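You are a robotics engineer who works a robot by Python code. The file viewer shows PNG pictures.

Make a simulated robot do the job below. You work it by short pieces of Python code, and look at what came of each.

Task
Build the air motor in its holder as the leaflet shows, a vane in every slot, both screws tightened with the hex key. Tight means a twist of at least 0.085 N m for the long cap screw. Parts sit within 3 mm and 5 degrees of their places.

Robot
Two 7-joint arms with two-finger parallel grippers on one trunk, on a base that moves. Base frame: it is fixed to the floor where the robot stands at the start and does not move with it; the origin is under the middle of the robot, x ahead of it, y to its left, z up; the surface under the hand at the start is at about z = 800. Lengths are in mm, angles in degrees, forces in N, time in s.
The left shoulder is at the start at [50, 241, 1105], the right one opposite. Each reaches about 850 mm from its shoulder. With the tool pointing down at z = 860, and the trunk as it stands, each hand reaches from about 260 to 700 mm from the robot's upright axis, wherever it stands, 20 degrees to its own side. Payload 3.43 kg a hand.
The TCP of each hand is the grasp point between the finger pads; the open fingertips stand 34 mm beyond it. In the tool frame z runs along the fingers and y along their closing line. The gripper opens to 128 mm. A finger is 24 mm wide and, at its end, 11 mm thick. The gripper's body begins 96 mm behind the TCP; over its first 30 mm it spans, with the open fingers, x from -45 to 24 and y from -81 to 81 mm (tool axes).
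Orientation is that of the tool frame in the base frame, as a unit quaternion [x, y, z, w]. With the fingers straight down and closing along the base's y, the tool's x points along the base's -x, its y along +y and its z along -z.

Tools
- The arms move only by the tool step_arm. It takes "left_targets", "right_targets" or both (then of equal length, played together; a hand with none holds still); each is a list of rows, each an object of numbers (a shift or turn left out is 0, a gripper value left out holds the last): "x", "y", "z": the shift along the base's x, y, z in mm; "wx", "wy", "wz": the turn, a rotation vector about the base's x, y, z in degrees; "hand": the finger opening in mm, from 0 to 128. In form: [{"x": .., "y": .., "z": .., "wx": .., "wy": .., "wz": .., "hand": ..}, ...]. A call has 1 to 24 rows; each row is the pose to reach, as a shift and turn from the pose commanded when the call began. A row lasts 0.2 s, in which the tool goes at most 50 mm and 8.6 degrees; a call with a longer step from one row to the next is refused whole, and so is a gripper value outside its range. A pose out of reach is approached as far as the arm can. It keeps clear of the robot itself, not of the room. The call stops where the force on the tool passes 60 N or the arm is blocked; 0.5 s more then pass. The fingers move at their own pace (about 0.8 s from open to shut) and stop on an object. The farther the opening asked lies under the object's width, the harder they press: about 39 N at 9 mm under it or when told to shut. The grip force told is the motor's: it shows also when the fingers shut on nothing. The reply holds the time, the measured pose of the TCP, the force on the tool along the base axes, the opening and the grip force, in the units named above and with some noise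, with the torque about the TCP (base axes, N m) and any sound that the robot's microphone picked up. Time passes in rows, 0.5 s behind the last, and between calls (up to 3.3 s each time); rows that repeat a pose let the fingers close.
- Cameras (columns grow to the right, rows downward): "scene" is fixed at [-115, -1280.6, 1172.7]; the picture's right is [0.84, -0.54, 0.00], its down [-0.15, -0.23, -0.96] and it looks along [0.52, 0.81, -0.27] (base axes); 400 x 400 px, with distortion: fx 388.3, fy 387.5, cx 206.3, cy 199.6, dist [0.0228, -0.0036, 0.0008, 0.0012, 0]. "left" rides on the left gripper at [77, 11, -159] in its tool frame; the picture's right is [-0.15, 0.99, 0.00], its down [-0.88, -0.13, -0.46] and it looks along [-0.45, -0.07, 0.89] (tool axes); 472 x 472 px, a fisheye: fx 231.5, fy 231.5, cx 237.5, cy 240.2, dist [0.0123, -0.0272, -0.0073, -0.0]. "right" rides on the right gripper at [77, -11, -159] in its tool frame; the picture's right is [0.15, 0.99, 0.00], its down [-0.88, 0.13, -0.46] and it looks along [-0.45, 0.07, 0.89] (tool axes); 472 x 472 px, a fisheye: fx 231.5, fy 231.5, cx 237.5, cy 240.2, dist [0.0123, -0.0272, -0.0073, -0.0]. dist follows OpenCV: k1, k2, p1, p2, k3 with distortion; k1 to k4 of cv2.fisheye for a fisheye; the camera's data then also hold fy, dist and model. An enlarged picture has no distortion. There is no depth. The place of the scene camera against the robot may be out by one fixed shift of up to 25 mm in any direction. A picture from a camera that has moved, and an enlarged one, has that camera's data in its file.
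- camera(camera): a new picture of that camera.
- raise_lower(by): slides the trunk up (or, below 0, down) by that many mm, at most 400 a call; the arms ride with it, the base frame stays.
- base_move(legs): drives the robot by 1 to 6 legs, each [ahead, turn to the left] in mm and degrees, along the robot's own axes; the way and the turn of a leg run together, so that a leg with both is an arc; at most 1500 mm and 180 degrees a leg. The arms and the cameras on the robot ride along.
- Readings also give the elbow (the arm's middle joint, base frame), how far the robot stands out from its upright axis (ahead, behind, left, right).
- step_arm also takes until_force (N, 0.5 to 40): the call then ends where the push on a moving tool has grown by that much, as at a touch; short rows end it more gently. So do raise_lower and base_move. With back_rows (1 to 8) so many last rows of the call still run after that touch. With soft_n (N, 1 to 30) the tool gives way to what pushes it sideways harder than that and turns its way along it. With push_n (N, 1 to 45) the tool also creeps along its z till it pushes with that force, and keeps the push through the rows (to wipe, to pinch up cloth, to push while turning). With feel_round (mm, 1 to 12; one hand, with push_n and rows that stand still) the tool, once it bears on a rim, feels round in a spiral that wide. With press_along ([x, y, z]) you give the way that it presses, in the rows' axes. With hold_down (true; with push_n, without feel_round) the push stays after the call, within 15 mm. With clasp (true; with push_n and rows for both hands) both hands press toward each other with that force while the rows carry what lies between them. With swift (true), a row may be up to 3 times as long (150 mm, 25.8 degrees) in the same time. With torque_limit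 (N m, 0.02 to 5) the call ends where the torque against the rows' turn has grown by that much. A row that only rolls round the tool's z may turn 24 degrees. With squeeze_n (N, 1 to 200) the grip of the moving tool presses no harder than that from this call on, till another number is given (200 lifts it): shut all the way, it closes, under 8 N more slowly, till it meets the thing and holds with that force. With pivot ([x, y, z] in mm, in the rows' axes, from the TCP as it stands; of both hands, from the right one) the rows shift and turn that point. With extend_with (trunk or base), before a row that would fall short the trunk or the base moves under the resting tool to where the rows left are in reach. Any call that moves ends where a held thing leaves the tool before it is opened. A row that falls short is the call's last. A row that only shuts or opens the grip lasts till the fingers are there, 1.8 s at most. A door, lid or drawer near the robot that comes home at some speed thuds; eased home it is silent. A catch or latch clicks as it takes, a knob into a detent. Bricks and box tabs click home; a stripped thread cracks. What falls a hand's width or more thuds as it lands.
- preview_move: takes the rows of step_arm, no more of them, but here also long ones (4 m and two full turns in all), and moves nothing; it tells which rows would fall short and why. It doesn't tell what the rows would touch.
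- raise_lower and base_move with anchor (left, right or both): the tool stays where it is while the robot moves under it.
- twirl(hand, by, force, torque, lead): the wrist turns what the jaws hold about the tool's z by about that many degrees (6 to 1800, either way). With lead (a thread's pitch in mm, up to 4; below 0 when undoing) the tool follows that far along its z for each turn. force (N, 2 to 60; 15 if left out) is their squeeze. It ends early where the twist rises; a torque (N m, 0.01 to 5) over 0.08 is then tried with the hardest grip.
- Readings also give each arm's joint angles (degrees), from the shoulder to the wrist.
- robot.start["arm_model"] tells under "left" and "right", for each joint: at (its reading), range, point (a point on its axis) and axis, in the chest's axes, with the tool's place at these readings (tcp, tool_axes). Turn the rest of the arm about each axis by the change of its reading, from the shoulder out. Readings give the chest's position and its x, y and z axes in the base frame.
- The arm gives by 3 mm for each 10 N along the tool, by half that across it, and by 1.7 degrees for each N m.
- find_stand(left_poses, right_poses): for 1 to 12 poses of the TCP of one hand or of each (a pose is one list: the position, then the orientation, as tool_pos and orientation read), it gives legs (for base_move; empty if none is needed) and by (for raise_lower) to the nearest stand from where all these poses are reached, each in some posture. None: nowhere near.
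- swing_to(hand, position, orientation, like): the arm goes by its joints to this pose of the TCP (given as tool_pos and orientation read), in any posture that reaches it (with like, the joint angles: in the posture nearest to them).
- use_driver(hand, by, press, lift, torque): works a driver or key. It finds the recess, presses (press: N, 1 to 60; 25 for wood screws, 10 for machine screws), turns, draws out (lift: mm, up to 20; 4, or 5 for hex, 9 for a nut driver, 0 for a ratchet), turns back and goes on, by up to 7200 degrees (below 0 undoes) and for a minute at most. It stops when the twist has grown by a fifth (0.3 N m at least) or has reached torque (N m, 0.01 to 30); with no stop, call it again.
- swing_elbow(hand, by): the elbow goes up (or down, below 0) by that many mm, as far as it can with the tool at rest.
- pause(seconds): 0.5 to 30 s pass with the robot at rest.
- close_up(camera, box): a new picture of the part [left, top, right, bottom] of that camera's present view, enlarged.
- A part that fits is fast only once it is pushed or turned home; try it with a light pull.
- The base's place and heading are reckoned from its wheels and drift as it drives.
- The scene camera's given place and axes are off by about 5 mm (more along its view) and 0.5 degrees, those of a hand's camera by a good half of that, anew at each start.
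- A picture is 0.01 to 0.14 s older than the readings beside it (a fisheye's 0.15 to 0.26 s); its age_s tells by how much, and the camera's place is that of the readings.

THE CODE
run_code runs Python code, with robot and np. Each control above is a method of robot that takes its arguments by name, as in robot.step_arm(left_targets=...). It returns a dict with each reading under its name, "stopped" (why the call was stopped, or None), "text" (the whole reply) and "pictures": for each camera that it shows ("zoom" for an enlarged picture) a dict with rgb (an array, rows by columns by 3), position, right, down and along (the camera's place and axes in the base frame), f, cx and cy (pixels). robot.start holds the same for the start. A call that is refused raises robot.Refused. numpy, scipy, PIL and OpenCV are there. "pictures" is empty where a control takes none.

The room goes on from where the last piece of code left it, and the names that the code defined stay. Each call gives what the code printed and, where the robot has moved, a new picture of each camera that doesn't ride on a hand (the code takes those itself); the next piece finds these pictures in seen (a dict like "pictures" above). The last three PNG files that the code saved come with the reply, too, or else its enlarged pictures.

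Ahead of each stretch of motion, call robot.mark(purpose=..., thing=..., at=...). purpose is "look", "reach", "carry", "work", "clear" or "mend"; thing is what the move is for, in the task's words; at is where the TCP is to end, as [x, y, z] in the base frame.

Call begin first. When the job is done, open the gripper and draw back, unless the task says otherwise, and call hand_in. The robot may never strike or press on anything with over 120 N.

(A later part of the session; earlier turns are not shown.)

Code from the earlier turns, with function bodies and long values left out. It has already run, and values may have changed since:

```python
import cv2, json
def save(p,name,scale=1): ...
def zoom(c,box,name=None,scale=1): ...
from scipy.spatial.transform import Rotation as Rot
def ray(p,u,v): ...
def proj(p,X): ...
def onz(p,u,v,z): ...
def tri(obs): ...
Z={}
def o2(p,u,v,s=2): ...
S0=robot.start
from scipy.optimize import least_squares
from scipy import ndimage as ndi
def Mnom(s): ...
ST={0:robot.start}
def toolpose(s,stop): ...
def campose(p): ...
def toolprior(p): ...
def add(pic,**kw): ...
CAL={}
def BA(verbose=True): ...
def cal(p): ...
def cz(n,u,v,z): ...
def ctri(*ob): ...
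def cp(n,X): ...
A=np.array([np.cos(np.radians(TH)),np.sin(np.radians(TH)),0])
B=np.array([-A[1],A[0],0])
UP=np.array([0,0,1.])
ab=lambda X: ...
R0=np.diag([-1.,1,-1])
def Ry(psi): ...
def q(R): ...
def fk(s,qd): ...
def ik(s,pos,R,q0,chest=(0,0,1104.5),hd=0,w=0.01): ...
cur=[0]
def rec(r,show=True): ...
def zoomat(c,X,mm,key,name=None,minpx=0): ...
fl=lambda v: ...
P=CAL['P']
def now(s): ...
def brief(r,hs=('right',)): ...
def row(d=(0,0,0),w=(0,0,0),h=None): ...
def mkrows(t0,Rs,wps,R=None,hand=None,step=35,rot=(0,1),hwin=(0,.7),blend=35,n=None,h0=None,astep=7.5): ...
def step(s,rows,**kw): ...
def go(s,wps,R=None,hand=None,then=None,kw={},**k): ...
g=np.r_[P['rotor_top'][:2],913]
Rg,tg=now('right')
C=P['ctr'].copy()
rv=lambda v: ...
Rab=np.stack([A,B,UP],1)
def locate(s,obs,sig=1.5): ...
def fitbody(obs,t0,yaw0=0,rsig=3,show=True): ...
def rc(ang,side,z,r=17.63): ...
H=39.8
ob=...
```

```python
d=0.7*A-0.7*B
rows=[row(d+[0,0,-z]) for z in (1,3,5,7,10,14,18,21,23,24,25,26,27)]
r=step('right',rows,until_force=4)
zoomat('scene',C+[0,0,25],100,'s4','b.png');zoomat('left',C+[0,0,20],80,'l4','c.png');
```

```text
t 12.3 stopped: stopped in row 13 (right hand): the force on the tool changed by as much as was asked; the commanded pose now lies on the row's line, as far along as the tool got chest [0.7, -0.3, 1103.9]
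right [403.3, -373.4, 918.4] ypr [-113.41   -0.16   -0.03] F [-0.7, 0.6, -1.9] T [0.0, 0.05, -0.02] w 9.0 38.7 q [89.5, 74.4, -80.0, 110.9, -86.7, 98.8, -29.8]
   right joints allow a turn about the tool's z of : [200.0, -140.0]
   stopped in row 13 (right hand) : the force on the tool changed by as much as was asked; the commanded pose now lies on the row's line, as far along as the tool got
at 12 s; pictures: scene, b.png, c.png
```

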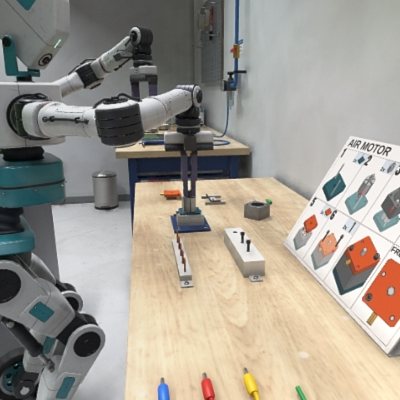

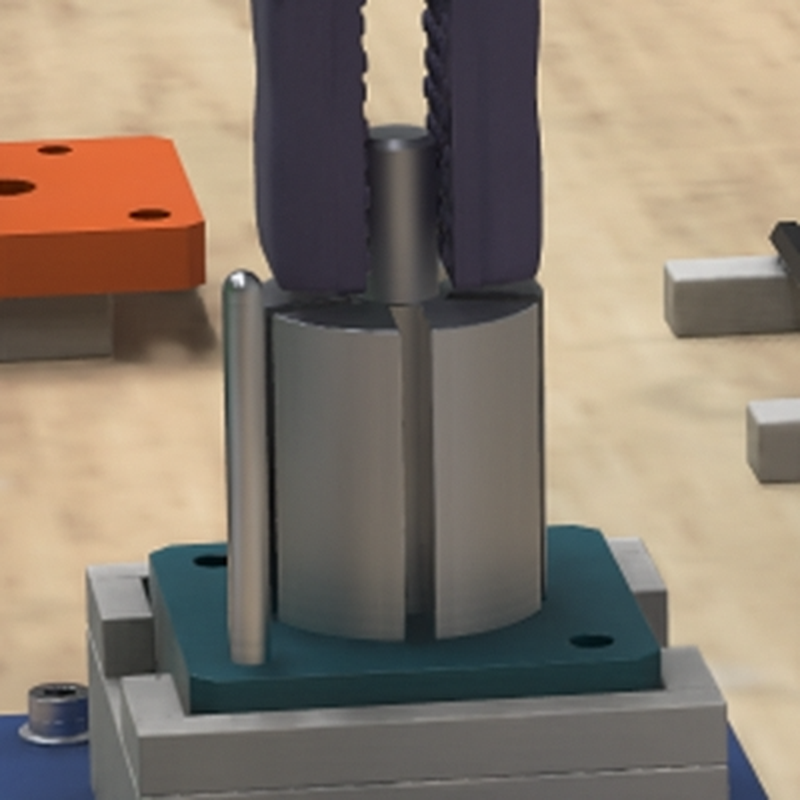

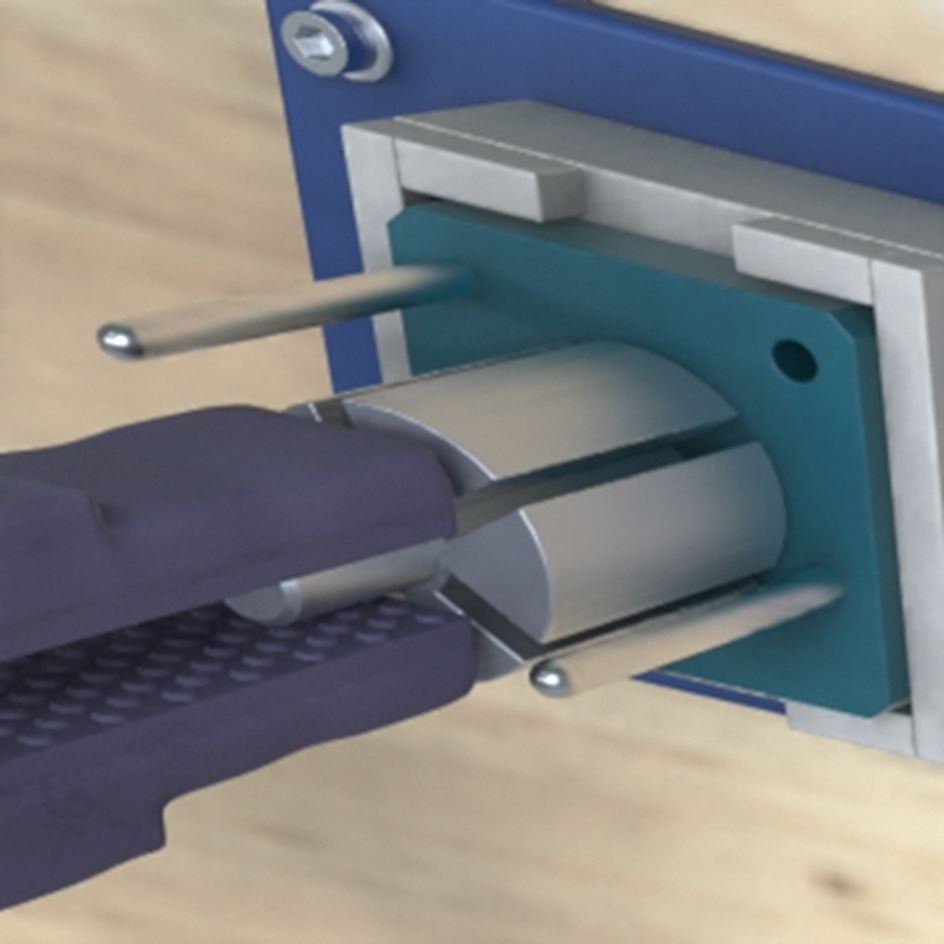

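```python
hc=(P['hs1']+P['hs2'])/2
hy=np.degrees(np.arctan2(*(P['hpB']-P['hpA'])[1::-1])-np.arctan2(*(P['pinB_top']-P['pinA_top'])[1::-1]))
hy2=np.degrees(np.arctan2(*(P['hs2']-P['hs1'])[1::-1])-np.arctan2(*(P['hole1']-P['hole2'])[1::-1]));print(hy,hy2)
HY=(hy+hy2)/2
Rg,tg=now('right');print(tg)
robot.mark(purpose='clear',thing='rotor',at=fl(tg))
step('right',[row(h=26)])
robot.mark(purpose='reach',thing='housing',at=fl([hc[0],hc[1],851]))
Rg,tg=now('right');print(tg)
r=go('right',[tg+[0,0,52],[hc[0],hc[1],925],[hc[0],hc[1],851]],Ry(-113.4+HY),hand=80,hwin=(.15,1),rot=(.12,.75),blend=28,step=33)
zoomat('right',hc,100,'r6','a.png');zoomat('scene',hc,130,'s6','b.png');
```

```text
39.35995687631293 39.0127223604433
[ 402.63 -373.42  918.7 ]
t 13.0 stopped: None chest [0.6, -0.2, 1103.9]
right [403.4, -373.4, 918.5] ypr [-113.41   -0.16   -0.03] F [0.5, 0.0, 0.3] T [-0.02, -0.01, 0.03] w 26.1 0.0 q [89.4, 74.4, -79.9, 110.8, -86.7, 98.8, -29.8]
   left_mean force : [0.03, -0.12, -0.04]
   right_mean force : [-0.02, -0.07, -0.67]
   right joints allow a turn about the tool's z of : [200.0, -140.0]
[ 402.7  -373.37  918.74]
13 rows
t 16.0 stopped: None chest [0.6, -0.2, 1103.9]
right [603.8, -425.2, 851.1] ypr [-74.31   0.16  -0.02] F [-0.2, -0.9, 0.8] T [0.02, 0.0, 0.0] w 79.9 0.0 q [84.8, 38.5, -80.8, 41.4, -97.1, 91.0, -103.2]
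   right joints allow a turn about the tool's z of : [270.0, -70.0]
at 16 s; pictures: scene, a.png, b.png
```

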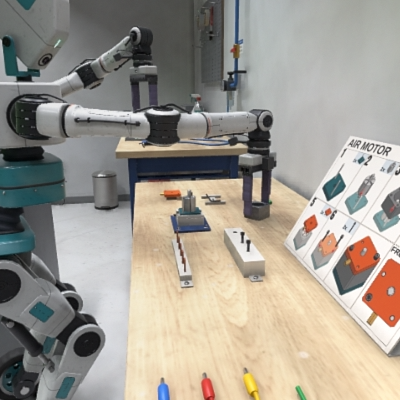

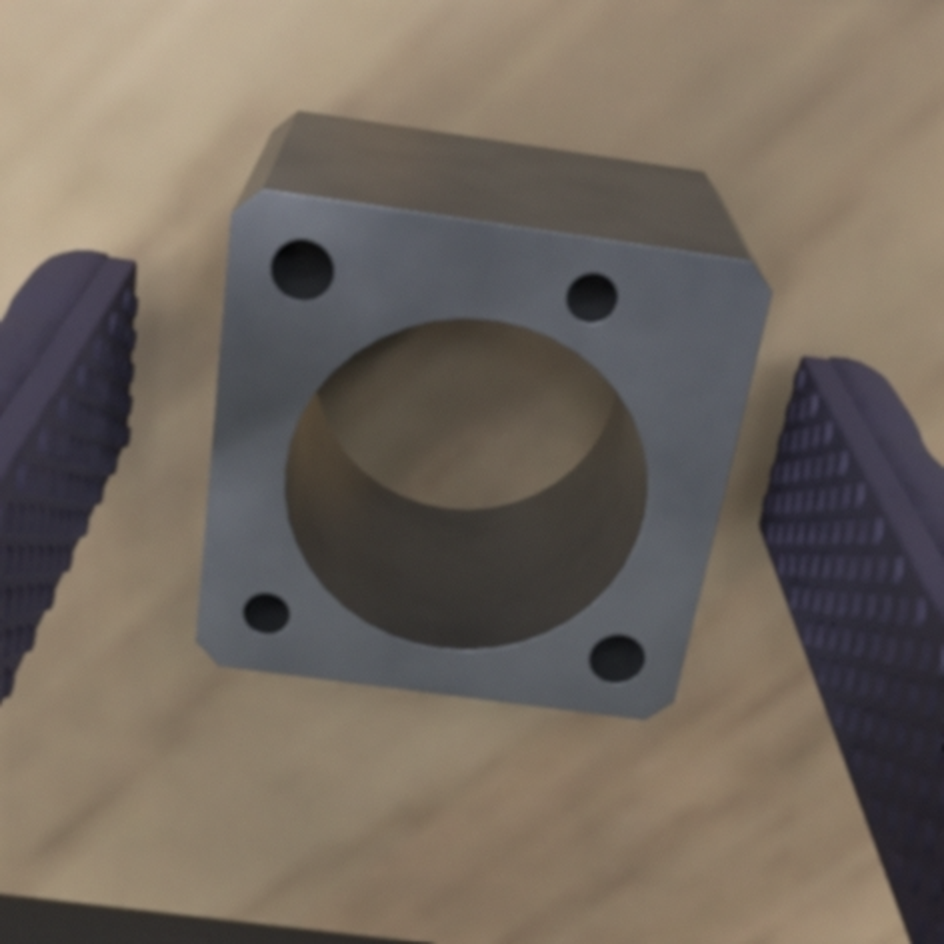

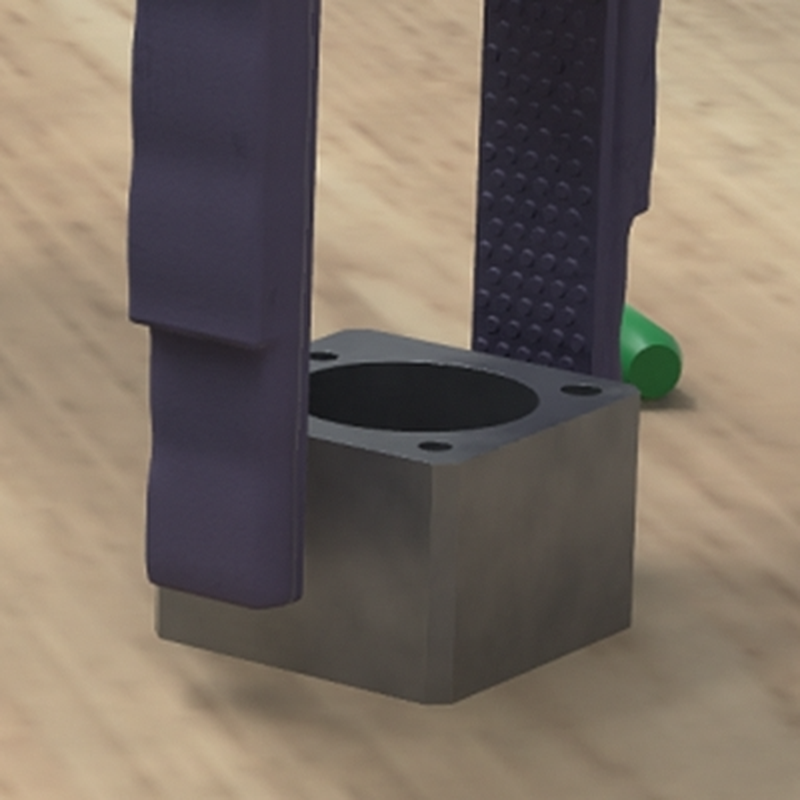

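```python
add('r6',hs1=(303,269),hs2=(617,658),hpA=(266,613),hpB=(592,297))
locate('right',[('r6','hs1',303,269),('r6','hs2',617,658),('r6','hpA',266,613),('r6','hpB',592,297)])
Rg,tg=now('right');e=hc-tg;print(Rg.T@e)
step('right',[row([e[0],e[1],0]),row([e[0],e[1],0],h=0)])
robot.mark(purpose='carry',thing='housing',at=fl([C[0],C[1],893]))
Rg,tg=now('right')
r=go('right',[tg+[0,0,60],[C[0]+90,C[1]-23,972],[C[0]+.5,C[1]-.5,972],[C[0]+.5,C[1]-.5,946]],Ry(-113.4),rot=(.1,.8),blend=28,step=32)
zoomat('right',C+[0,0,70],115,'r8','a.png');zoomat('scene',C+[0,0,42],120,'s8','b.png');zoomat('left',C+[0,0,42],100,'l8','c.png');
```

```text
locate right [ 0.19 -0.21  0.3  -0.01 -0.    0.01] res [-0.46  0.12  0.2   0.8   0.39  0.15  0.02 -0.61] tcp [ 604.18 -425.07  851.12]
[-0.47  0.98 11.86]
t 17.3 stopped: None chest [0.6, -0.2, 1103.9]
right [606.5, -426.1, 850.4] ypr [-74.47   0.27   0.21] F [-0.1, 0.0, 1.0] T [0.16, -0.11, 0.09] w 58.1 38.9 q [84.9, 38.0, -80.8, 40.3, -97.1, 91.0, -103.7]
   right joints allow a turn about the tool's z of : [270.0, -60.0]
13 rows
t 18.9 stopped: stopped in row 6 (right hand): the held thing left the tool; the commanded pose is now the measured one chest [0.6, 0.2, 1102.3]
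right [559.4, -411.2, 934.6] ypr [-88.87  -0.16   0.  ] F [0.2, -0.1, 1.4] T [0.05, -0.02, 0.04] w 0.2 30.4 q [92.7, 49.2, -81.1, 63.2, -93.5, 100.4, -77.2]
   right joints allow a turn about the tool's z of : [250.0, -90.0]
   stopped in row 6 (right hand) : the held thing left the tool; the commanded pose is now the measured one
at 19 s; pictures: scene, a.png, b.png, c.png
```

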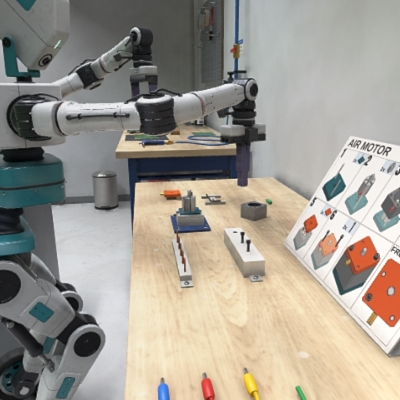

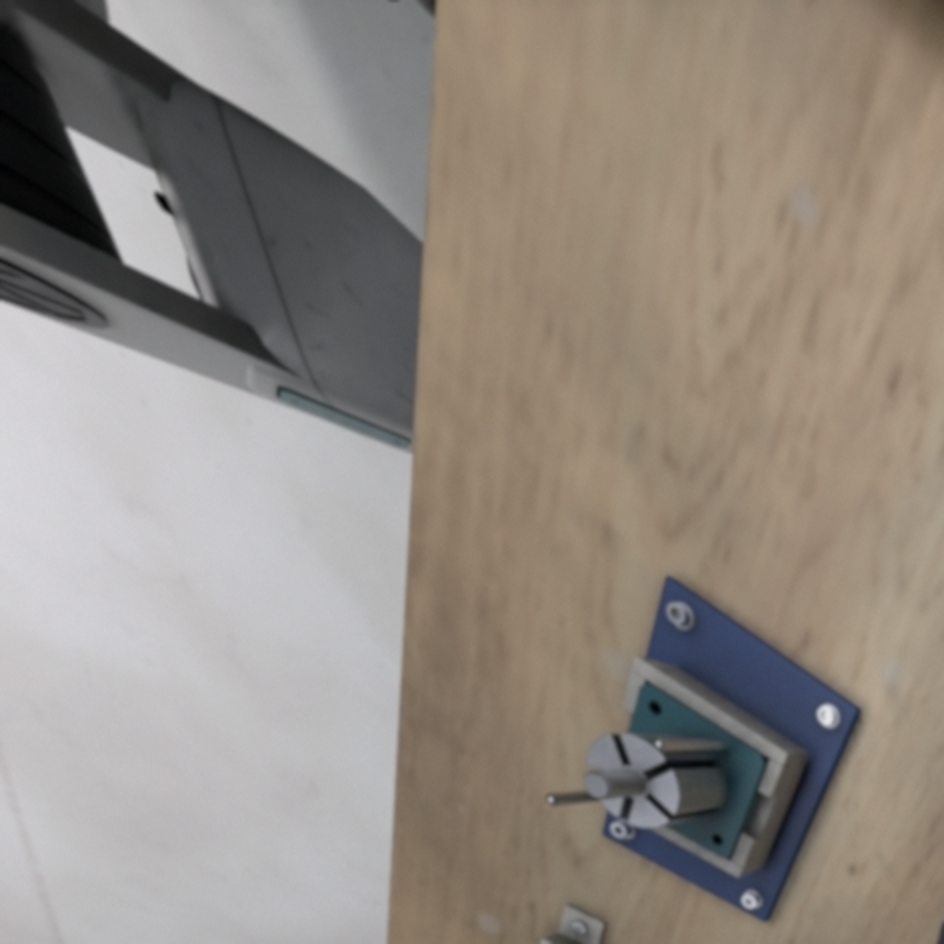

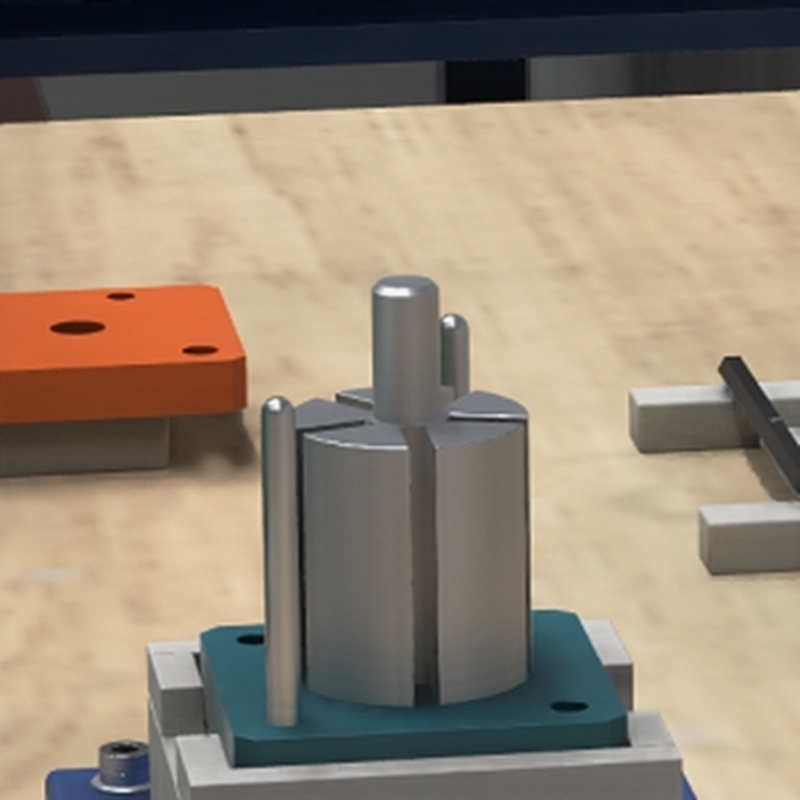

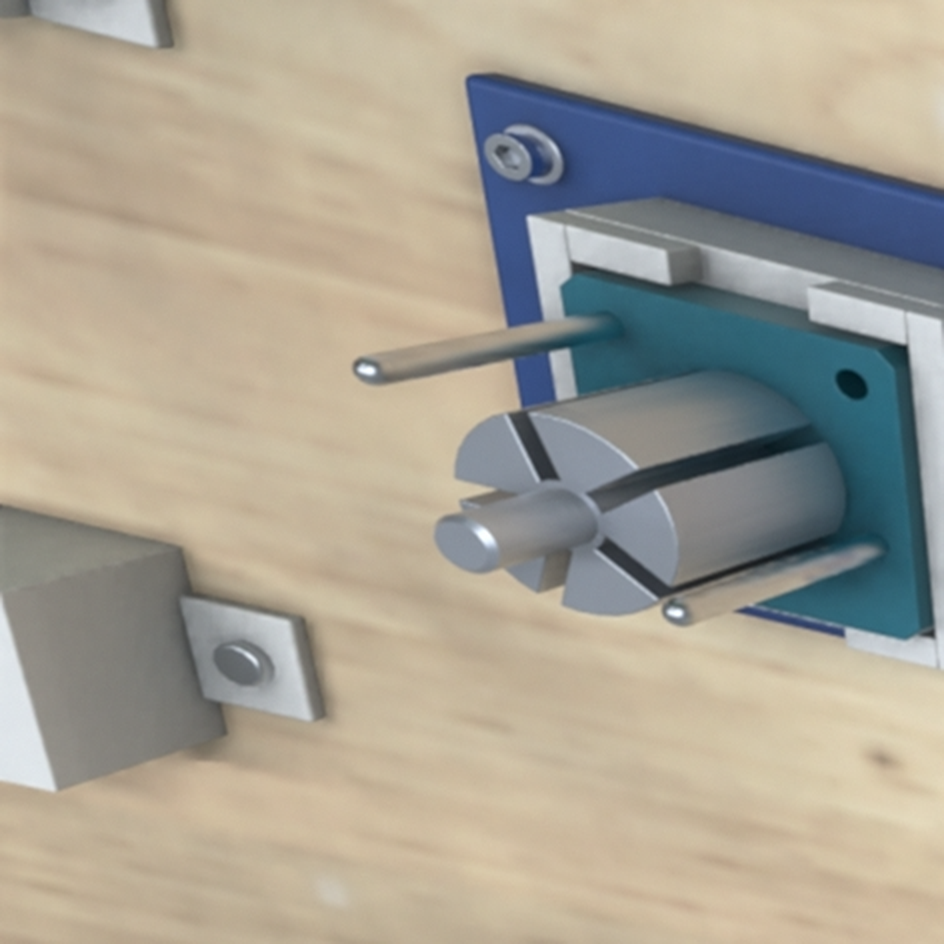

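```python
print(ST[cur[0]]['text']);print(ST[cur[0]-1]['text'])
p=robot.camera(camera='right')['pictures']['right'];save(p,'a.png',2)
zoomat('scene',hc-[0,0,15],130,'s8h','b.png');zoomat('left',hc-[0,0,15],110,'l8h','c.png');
```

```text
time_s: 18.9
left_tool_pos: [440.6, -8.9, 1103.8]
left_orientation: [-0.002, 1.0, 0.0, -0.001]
left_ft_force: [0.6, -0.1, -0.1]
left_ft_torque: [-0.03, 0.05, 0.0]
left_grip_width: 128.2
left_grasp_force: 0.0
left_joint angles: [112.2, 5.1, -76.0, 70.8, -73.0, 111.5, -108.2]
left_elbow: [333.5, 248.0, 1222.4]
right_tool_pos: [559.4, -411.2, 934.6]
right_orientation: [0.7, 0.714, 0.001, 0.001]
right_ft_force: [0.2, -0.1, 1.4]
right_ft_torque: [0.05, -0.02, 0.04]
right_grip_width: 0.2
right_grasp_force: 30.4
right_joint angles: [92.7, 49.2, -81.1, 63.2, -93.5, 100.4, -77.2]
right_elbow: [267.1, -463.2, 1113.1]
right joints allow a turn about the tool's z of: [250.0, -90.0]
trunk travel left (down, up): [-274.0, 127.0]
robot x, y, heading: [-3.2, 0.7, 0.2]
stands out: [624.0, 280.0, 316.0, 526.0]
chest position: [0.6, 0.2, 1102.3]
chest axes: [[1.0, 0.0, -0.0003], [0.0, 1.0, 0.0002], [0.0003, -0.0002, 1.0]]
stopped in row 6 (right hand): the held thing left the tool; the commanded pose is now the measured one
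time_s: 17.3
left_tool_pos: [440.3, -8.1, 1104.9]
left_orientation: [-0.001, 1.0, 0.0, 0.0]
left_ft_force: [0.6, -0.1, 0.1]
left_ft_torque: [0.03, -0.01, -0.01]
left_grip_width: 128.2
left_grasp_force: 0.1
left_joint angles: [112.1, 5.2, -76.0, 71.0, -73.0, 111.4, -108.1]
left_elbow: [338.1, 251.2, 1228.7]
right_tool_pos: [606.5, -426.1, 850.4]
right_orientation: [0.605, 0.796, 0.0, -0.003]
right_ft_force: [-0.1, 0.0, 1.0]
right_ft_torque: [0.16, -0.11, 0.09]
right_grip_width: 58.1
right_grasp_force: 38.9
right_joint angles: [84.9, 38.0, -80.8, 40.3, -97.1, 91.0, -103.7]
right_elbow: [305.6, -413.9, 1088.3]
right joints allow a turn about the tool's z of: [270.0, -60.0]
trunk travel left (down, up): [-276.0, 125.0]
robot x, y, heading: [-3.2, 0.7, 0.2]
stands out: [675.0, 280.0, 316.0, 480.0]
chest position: [0.6, -0.2, 1103.9]
chest axes: [[1.0, 0.0, 0.0], [0.0, 1.0, 0.0], [0.0, 0.0, 1.0]]
at 19 s; pictures: a.png, b.png, c.png
```

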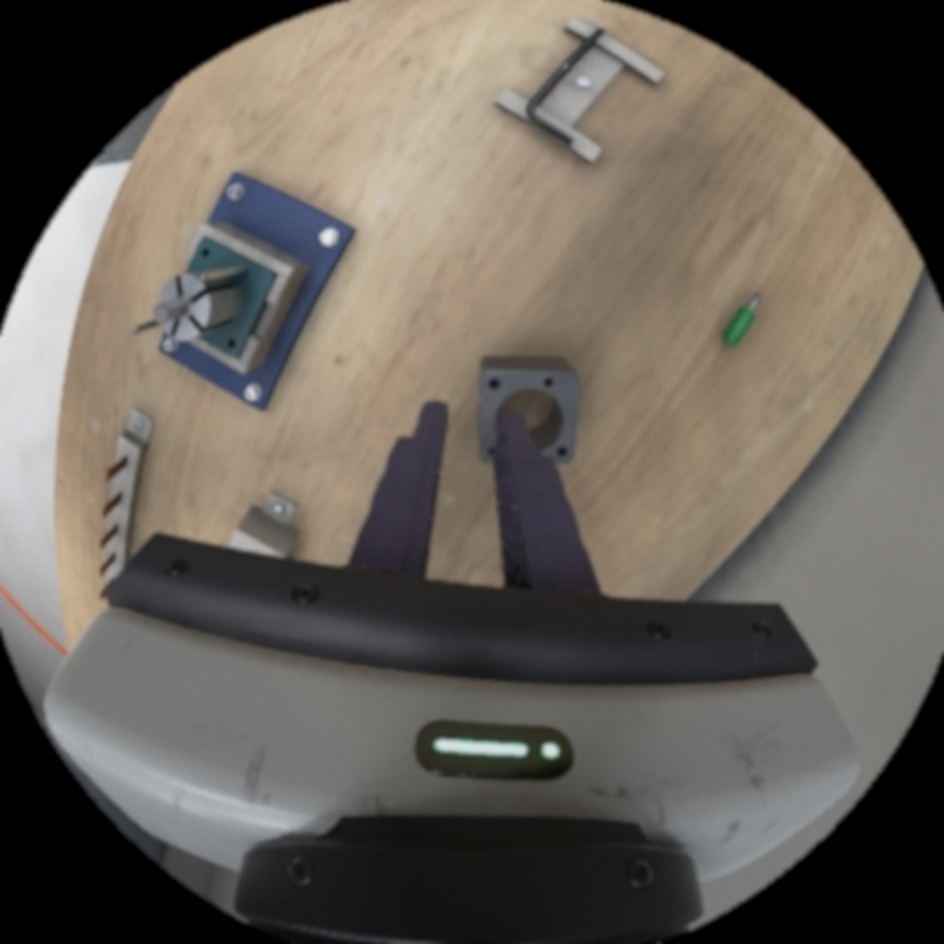

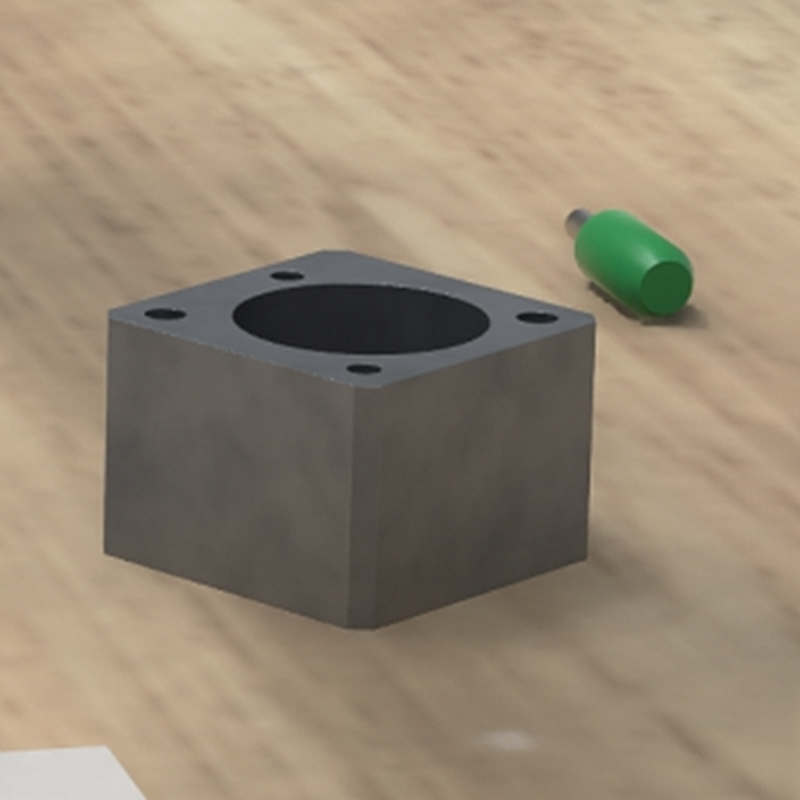

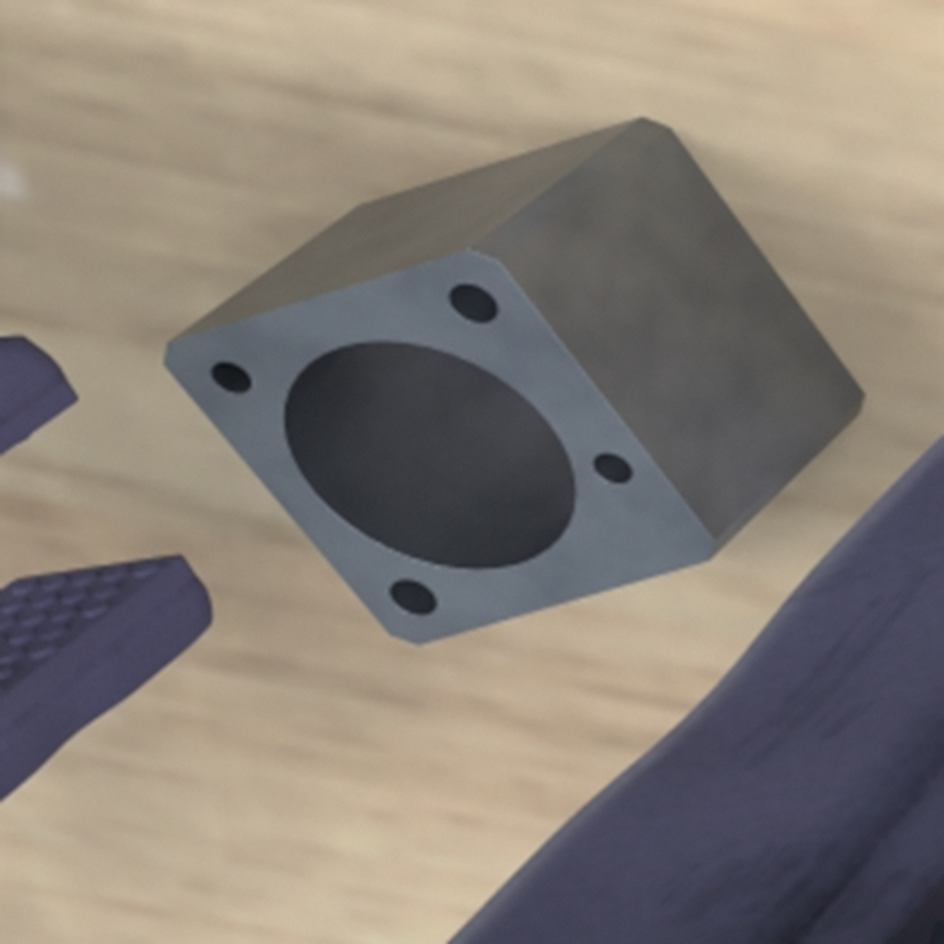

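```python
hh={}
for k,s_,l_ in [('hs1',(165,314),(473,303)),('hs2',(537,317),(414,597)),('hpA',(363,369),(231,377)),('hpB',(287,275),(613,468))]:
    hh[k],e=ctri(('s8h',*s_),('l8h',*l_));print(k,hh[k],e,cz('s8h',*s_,839.27))
hc2=(hh['hs1']+hh['hs2'])/2
HY2=np.degrees(np.arctan2(*(hh['hs2']-hh['hs1'])[1::-1])-np.arctan2(*(P['hole1']-P['hole2'])[1::-1]));print(hc2,HY2)
robot.mark(purpose='mend',thing='housing',at=fl([hc2[0],hc2[1],839]))
Rg,tg=now('right');print(tg)
r=go('right',[[hc2[0],hc2[1],915],[hc2[0],hc2[1],839]],Ry(-113.4+HY2),hand=80,hwin=(0,1),rot=(0,.5),blend=20,step=22)
zoomat('right',hc2,100,'r9','a.png');zoomat('scene',hc2,130,'s9','b.png');
```

```text
hs1 [ 571.61 -404.48  838.87] [0.09987920213483707, 0.0998792021346089] [ 570.97 -405.41  839.27]
hs2 [ 620.11 -438.93  838.66] [0.18397336212349524, 0.18397336212366744] [ 619.14 -440.22  839.27]
hpA [ 578.51 -445.87  838.75] [0.06334855566528073, 0.06334855566538368] [ 577.53 -447.11  839.27]
hpB [ 602.03 -397.82  838.88] [0.19516837312187663, 0.19516837312186053] [ 601.57 -398.59  839.27]
[ 595.86 -421.71  838.77] 32.95343186063394
[ 559.15 -411.66  934.35]
7 rows
t 20.8 stopped: None chest [0.4, 0.3, 1102.6]
right [594.5, -420.0, 840.2] ypr [-80.59   0.    -0.  ] F [-0.1, 0.3, 0.0] T [-0.02, 0.0, -0.04] w 79.8 0.0 q [84.1, 41.5, -82.7, 47.5, -95.4, 89.4, -93.8]
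   right joints allow a turn about the tool's z of : [260.0, -70.0]
at 21 s; pictures: scene, a.png, b.png
```

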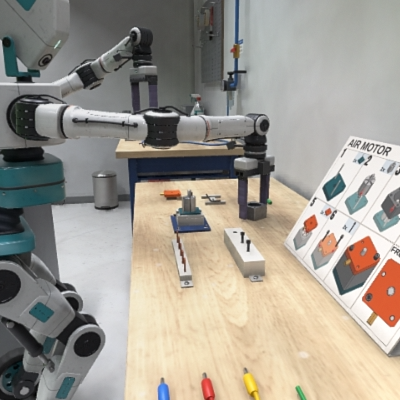

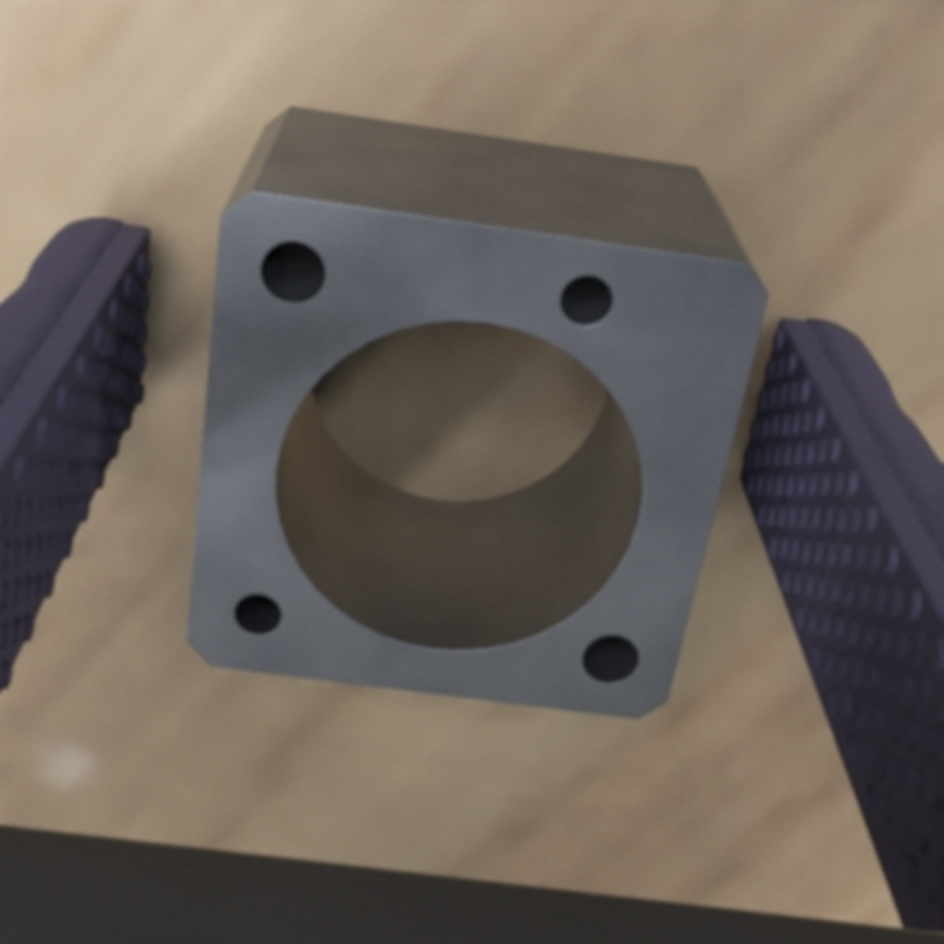

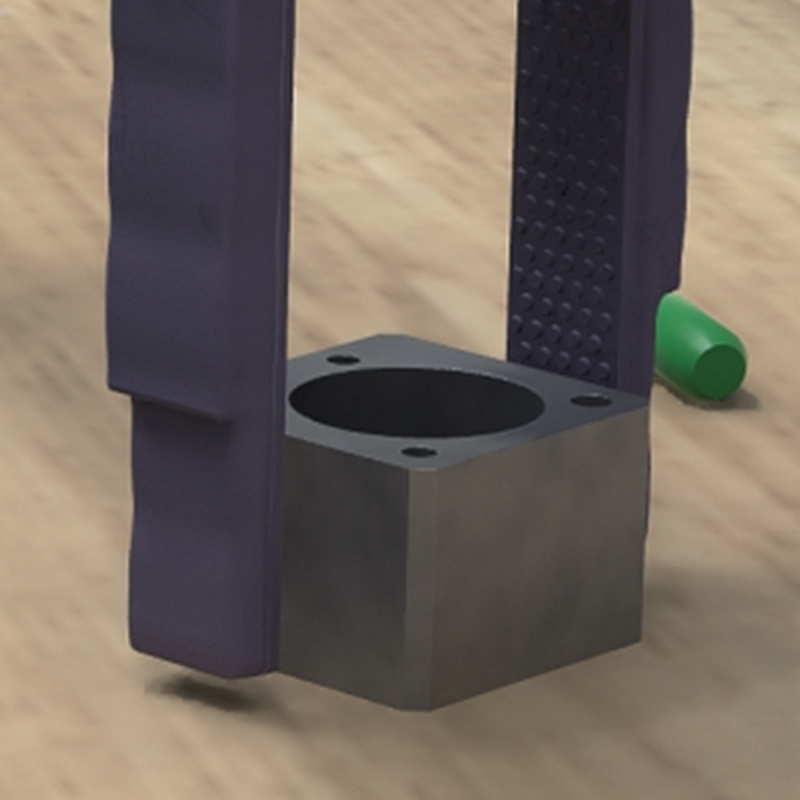

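```python
HM={'hs1':[-21,21,0],'hs2':[21,-21,0],'hpA':[-21,-21,0],'hpB':[10,22.5,0]}
def inhand(pic,model,obs,t0):
    s=Z[pic]['cam'];Rm,tm=CAL['mount'][s];p=Z[pic]
    Rb=Ry(-90).T  # a,b,z axes in the tool frame when closing along a
    def f(x):
        r=[]
        for k,uv in obs.items():
            qq=Rm.T@(x[:3]+rv(x[3:])@Rb@np.array(model[k],float)-tm);r.append((qq[:2]/qq[2]*p['f']+[p['cx'],p['cy']])*2+.5-uv)
        return np.concatenate(r+[x[3:5]/.5])
    o=least_squares(f,np.r_[t0,0,0,0]);print('in tool',o.x,'res',o.fun);return o.x
x=inhand('r9',HM,dict(hs1=(293,271),hs2=(611,658),hpA=(257,613),hpB=(586,299)),[0,0,0])
Rg,tg=now('right');e=Rg@np.r_[x[:2],0]*.5
step('right',[row(e),row(e,h=0)])
zoomat('right',hc2,100,'r10','a.png')
step('right',[row([0,0,z]) for z in (1,3,6,8)])
zoomat('right',hc2+[0,0,8],100,'r11','b.png');zoomat('scene',hc2,130,'s11','c.png');
```

```text
in tool [-0.63  0.56 -0.61 -0.04 -0.02 -0.01] res [-0.37 -0.17 -0.5  -0.01  0.51  0.18  0.35  0.01 -0.07 -0.04]
t 22.1 stopped: None chest [0.4, 0.3, 1102.6]
right [595.5, -421.6, 841.9] ypr [-80.59   0.    -0.  ] F [-0.5, 0.7, 1.2] T [0.01, -0.17, 0.01] w 57.8 39.2 q [84.1, 41.4, -82.7, 47.1, -95.5, 89.4, -93.9]
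   right joints allow a turn about the tool's z of : [260.0, -70.0]
t 23.3 stopped: None chest [0.9, 0.0, 1102.6]
right [595.9, -421.2, 845.0] ypr [-80.59   0.    -0.  ] F [-0.2, -0.2, -5.8] T [0.03, 0.02, -0.02] w 57.8 39.6 q [84.7, 41.3, -82.7, 47.1, -95.5, 90.0, -93.9]
   right joints allow a turn about the tool's z of : [260.0, -70.0]
at 23 s; pictures: scene, a.png, b.png, c.png
```

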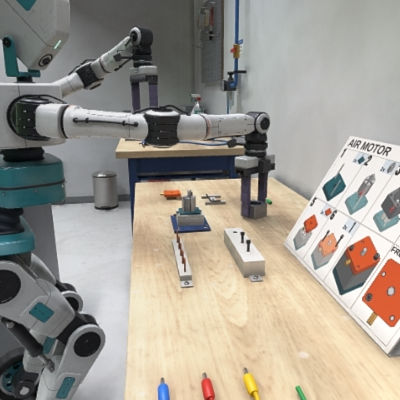

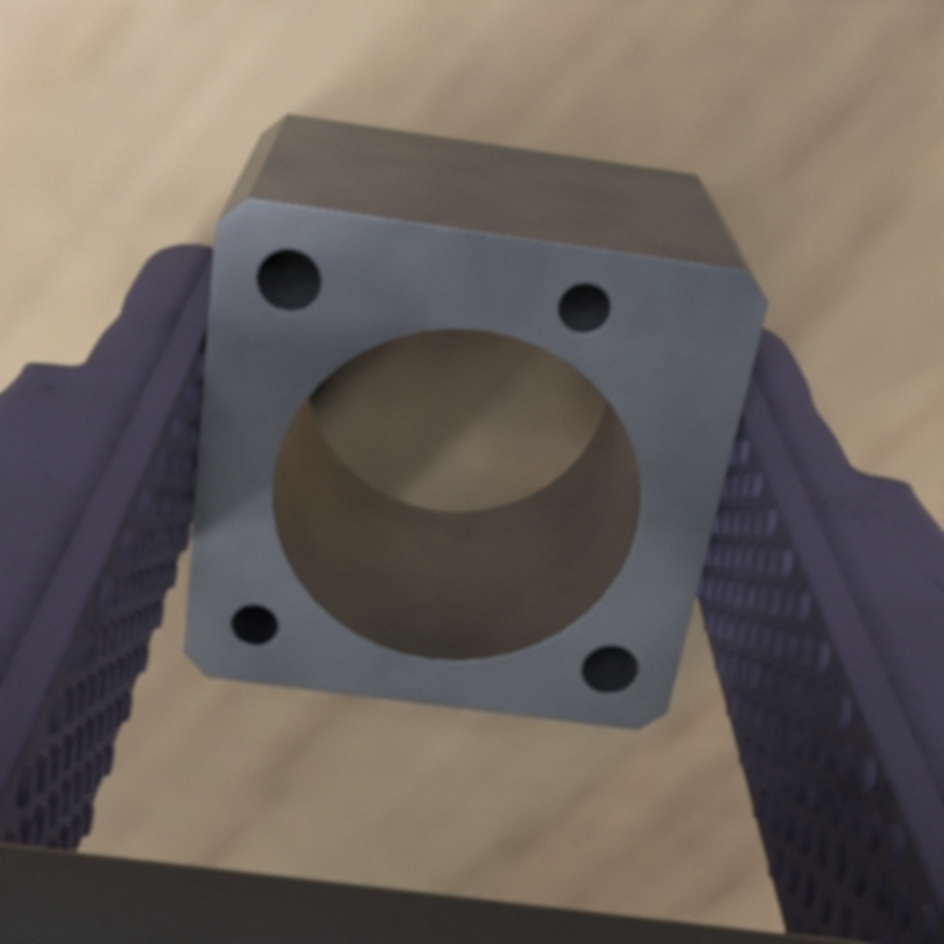

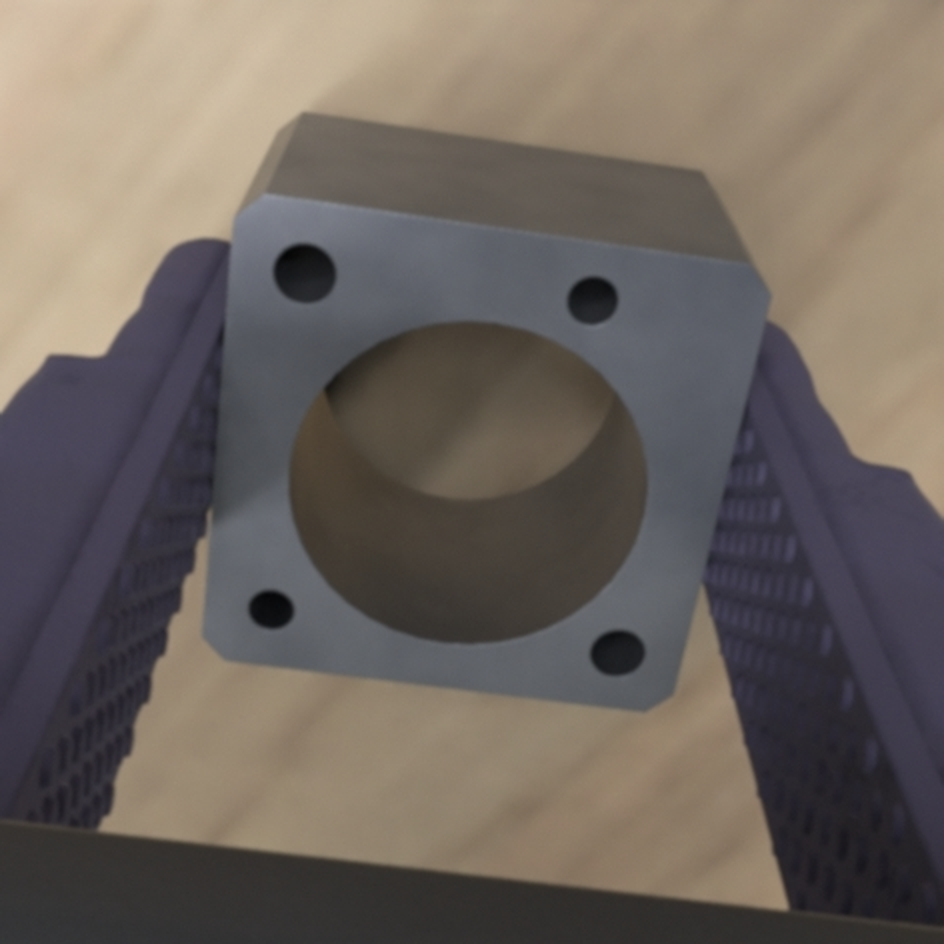

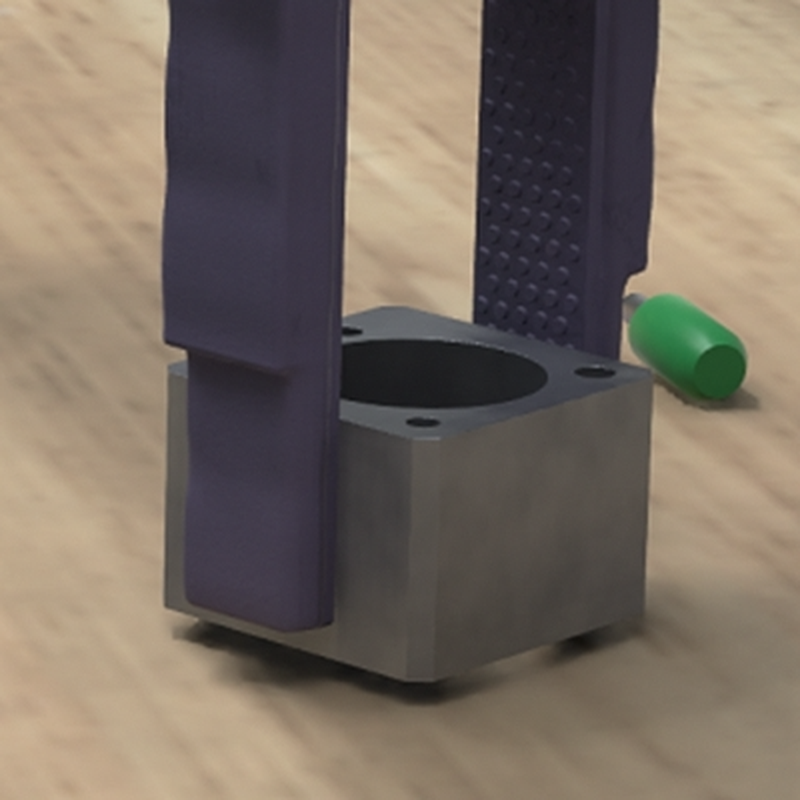

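```python
x=inhand('r10',HM,dict(hs1=(289,279),hs2=(609,668),hpA=(254,624),hpB=(584,307)),[0,0,0])
x=inhand('r11',HM,dict(hs1=(305,272),hs2=(617,653),hpA=(271,609),hpB=(593,300)),[0,0,0])
def blob(n,u,v,r=45,dark=True):
    g=cv2.cvtColor(np.asarray(Z[n]['rgb']).astype(np.uint8),cv2.COLOR_RGB2GRAY).astype(np.float32)
    g=cv2.resize(g,None,fx=2,fy=2,interpolation=cv2.INTER_CUBIC);c=np.array([u,v],float)
    for it in range(2):
        pts=[];rr=np.arange(3,r,.5)
        for a in np.linspace(0,2*np.pi,72,endpoint=False):
            d=np.array([np.cos(a),np.sin(a)]);pr=ndi.map_coordinates(g,(c[None]+rr[:,None]*d).T[::-1],order=1,mode='nearest')
            gr=ndi.gaussian_filter1d(pr,2,order=1)*(1 if dark else -1);pts.append(c+rr[np.argmax(gr)]*d)
        pts=np.array(pts,np.float32);keep=np.ones(len(pts),bool)
        for j in range(4):
            (cx,cy),(w,h),an=cv2.fitEllipse(pts[keep]);t=np.radians(an);Rr=np.array([[np.cos(t),np.sin(t)],[-np.sin(t),np.cos(t)]])
            e=np.abs(np.linalg.norm((pts-[cx,cy])@Rr.T/[w/2,h/2],axis=1)-1);keep=e<=np.percentile(e,75)
        c=np.array([cx,cy])
    return c
for n,o in (('r10',dict(hs1=(289,279),hs2=(609,668),hpA=(254,624),hpB=(584,307))),('r11',dict(hs1=(305,272),hs2=(617,653),hpA=(271,609),hpB=(593,300)))):
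    o={k:blob(n,*v) for k,v in o.items()};print(o);x=inhand(n,HM,o,[0,0,0])
```

```text
in tool [-0.28 -0.22  0.01  0.18 -0.04 -0.01] res [-0.17 -0.01  0.    0.21  0.19 -0.22 -0.    0.02  0.37 -0.07]
in tool [-0.23 -0.21 -0.07  0.01 -0.1   0.03] res [-0.02  0.17  0.17 -0.02 -0.18 -0.18  0.03  0.01  0.02 -0.2 ]
{'hs1': array([288.61, 279.51]), 'hs2': array([609.45, 669.  ]), 'hpA': array([254.24, 624.4 ]), 'hpB': array([583.8 , 307.64])}
in tool [-0.3  -0.22 -0.11  0.01 -0.02 -0.07] res [-0.08  0.06 -0.09  0.05  0.08 -0.04  0.08 -0.07  0.01 -0.03]
{'hs1': array([304.41, 273.12]), 'hs2': array([617.23, 652.7 ]), 'hpA': array([270.89, 609.19]), 'hpB': array([592.2 , 300.39])}
in tool [-0.33 -0.23  0.04  0.01  0.   -0.08] res [-0.08 -0.03 -0.1   0.03  0.12  0.01  0.06 -0.01  0.03  0.  ]
at 23 s; pictures: none, as the robot has not moved
```

```python
robot.mark(purpose='carry',thing='housing',at=fl([C[0],C[1],882]))
Rg,tg=now('right');print(tg)
mid=C+118*A+14*B;mid[2]=890
r=go('right',[mid],Ry(-113.4+14),step=16)
def handzoom(s,xt,mm,key,name=None):
    Rg,tg=now(s);return zoomat(s,tg+Rg@np.array(xt,float),mm,key,name)
def track(key,model,x,r=45):
    Rm,tm=CAL['mount'][Z[key]['cam']];p=Z[key];o={}
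    for k in model:
        qq=Rm.T@(x[:3]+rv(x[3:])@Ry(-90).T@np.array(model[k],float)-tm);o[k]=blob(key,*((qq[:2]/qq[2]*p['f']+[p['cx'],p['cy']])*2+.5),r=r)
    return inhand(key,model,o,x[:3]),o
handzoom('right',[0,0,0],100,'r12','a.png');xh,_=track('r12',HM,x)
```

```text
[ 595.54 -421.92  845.07]
8 rows
t 25.4 stopped: None chest [0.8, -0.1, 1102.6]
right [515.0, -407.0, 891.5] ypr [-99.24   0.09  -0.07] F [0.2, 0.3, -6.8] T [0.01, -0.01, -0.01] w 57.8 38.9 q [86.5, 58.3, -80.2, 79.6, -93.2, 96.6, -59.9]
   right joints allow a turn about the tool's z of : [230.0, -110.0]
in tool [-0.32 -0.27  0.12  0.06 -0.02 -0.04] res [-0.12  0.05 -0.08  0.11  0.13 -0.09  0.07 -0.06  0.12 -0.04]
at 25 s; pictures: scene, a.png
```

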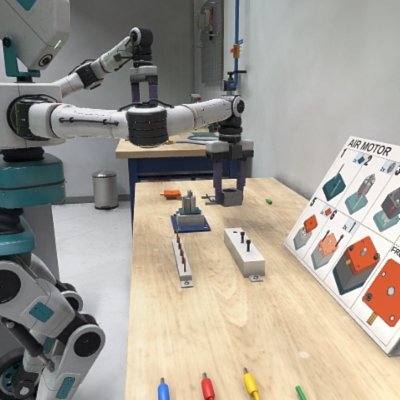

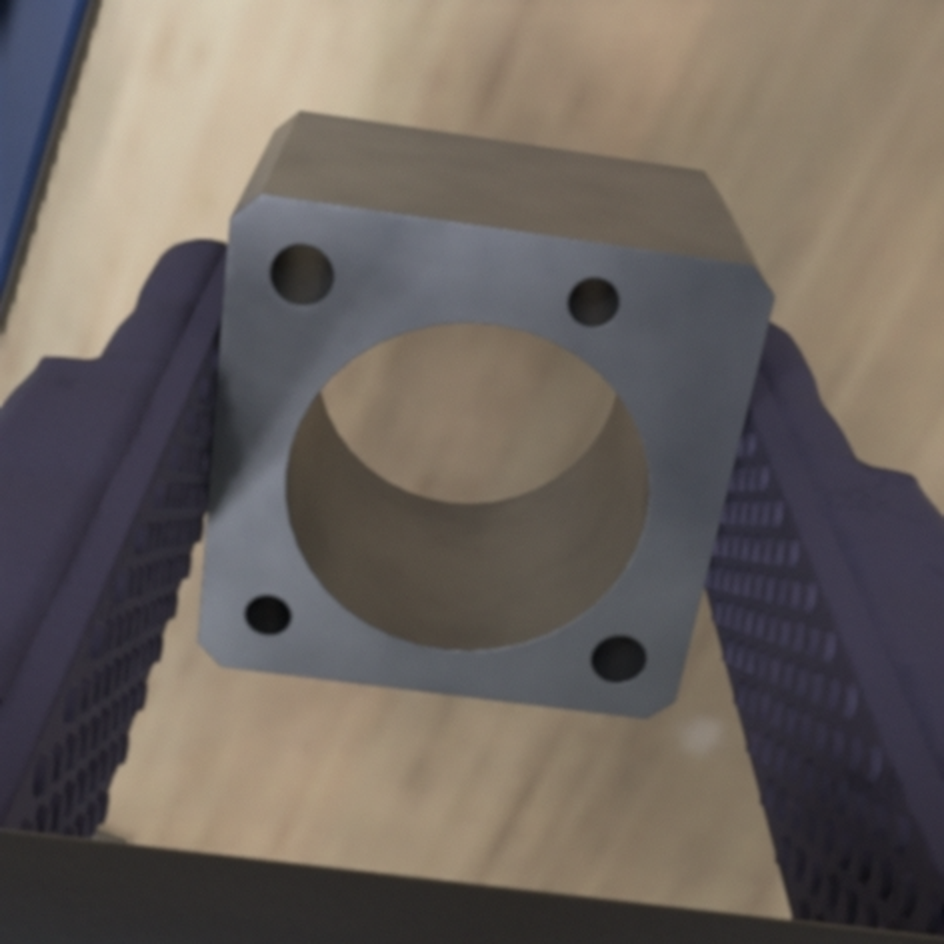

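```python
w1=C+65*A+5*B;w1[2]=958
r=go('right',[w1,[C[0],C[1],958],[C[0],C[1],934]],Ry(-113.4),rot=(0,.7),step=16,blend=20)
zoomat('right',C+[0,0,70],130,'r13','a.png');zoomat('scene',C+[0,0,48],125,'s13','b.png');zoomat('left',C+[0,0,42],100,'l13','c.png');
xh,oh=track('r13',HM,xh)
```

```text
14 rows
t 28.5 stopped: None chest [0.7, 0.0, 1102.6]
right [400.5, -372.9, 933.2] ypr [-113.26   -0.19   -0.29] F [0.2, 0.1, -5.6] T [-0.02, 0.02, -0.01] w 57.8 39.0 q [88.2, 73.8, -75.4, 110.7, -86.2, 102.1, -29.6]
   right joints allow a turn about the tool's z of : [200.0, -140.0]
in tool [-0.3  -0.25  0.04  0.04 -0.02 -0.06] res [-0.09  0.02 -0.04  0.07  0.09 -0.07  0.05 -0.02  0.08 -0.04]
at 29 s; pictures: scene, a.png, b.png, c.png
```

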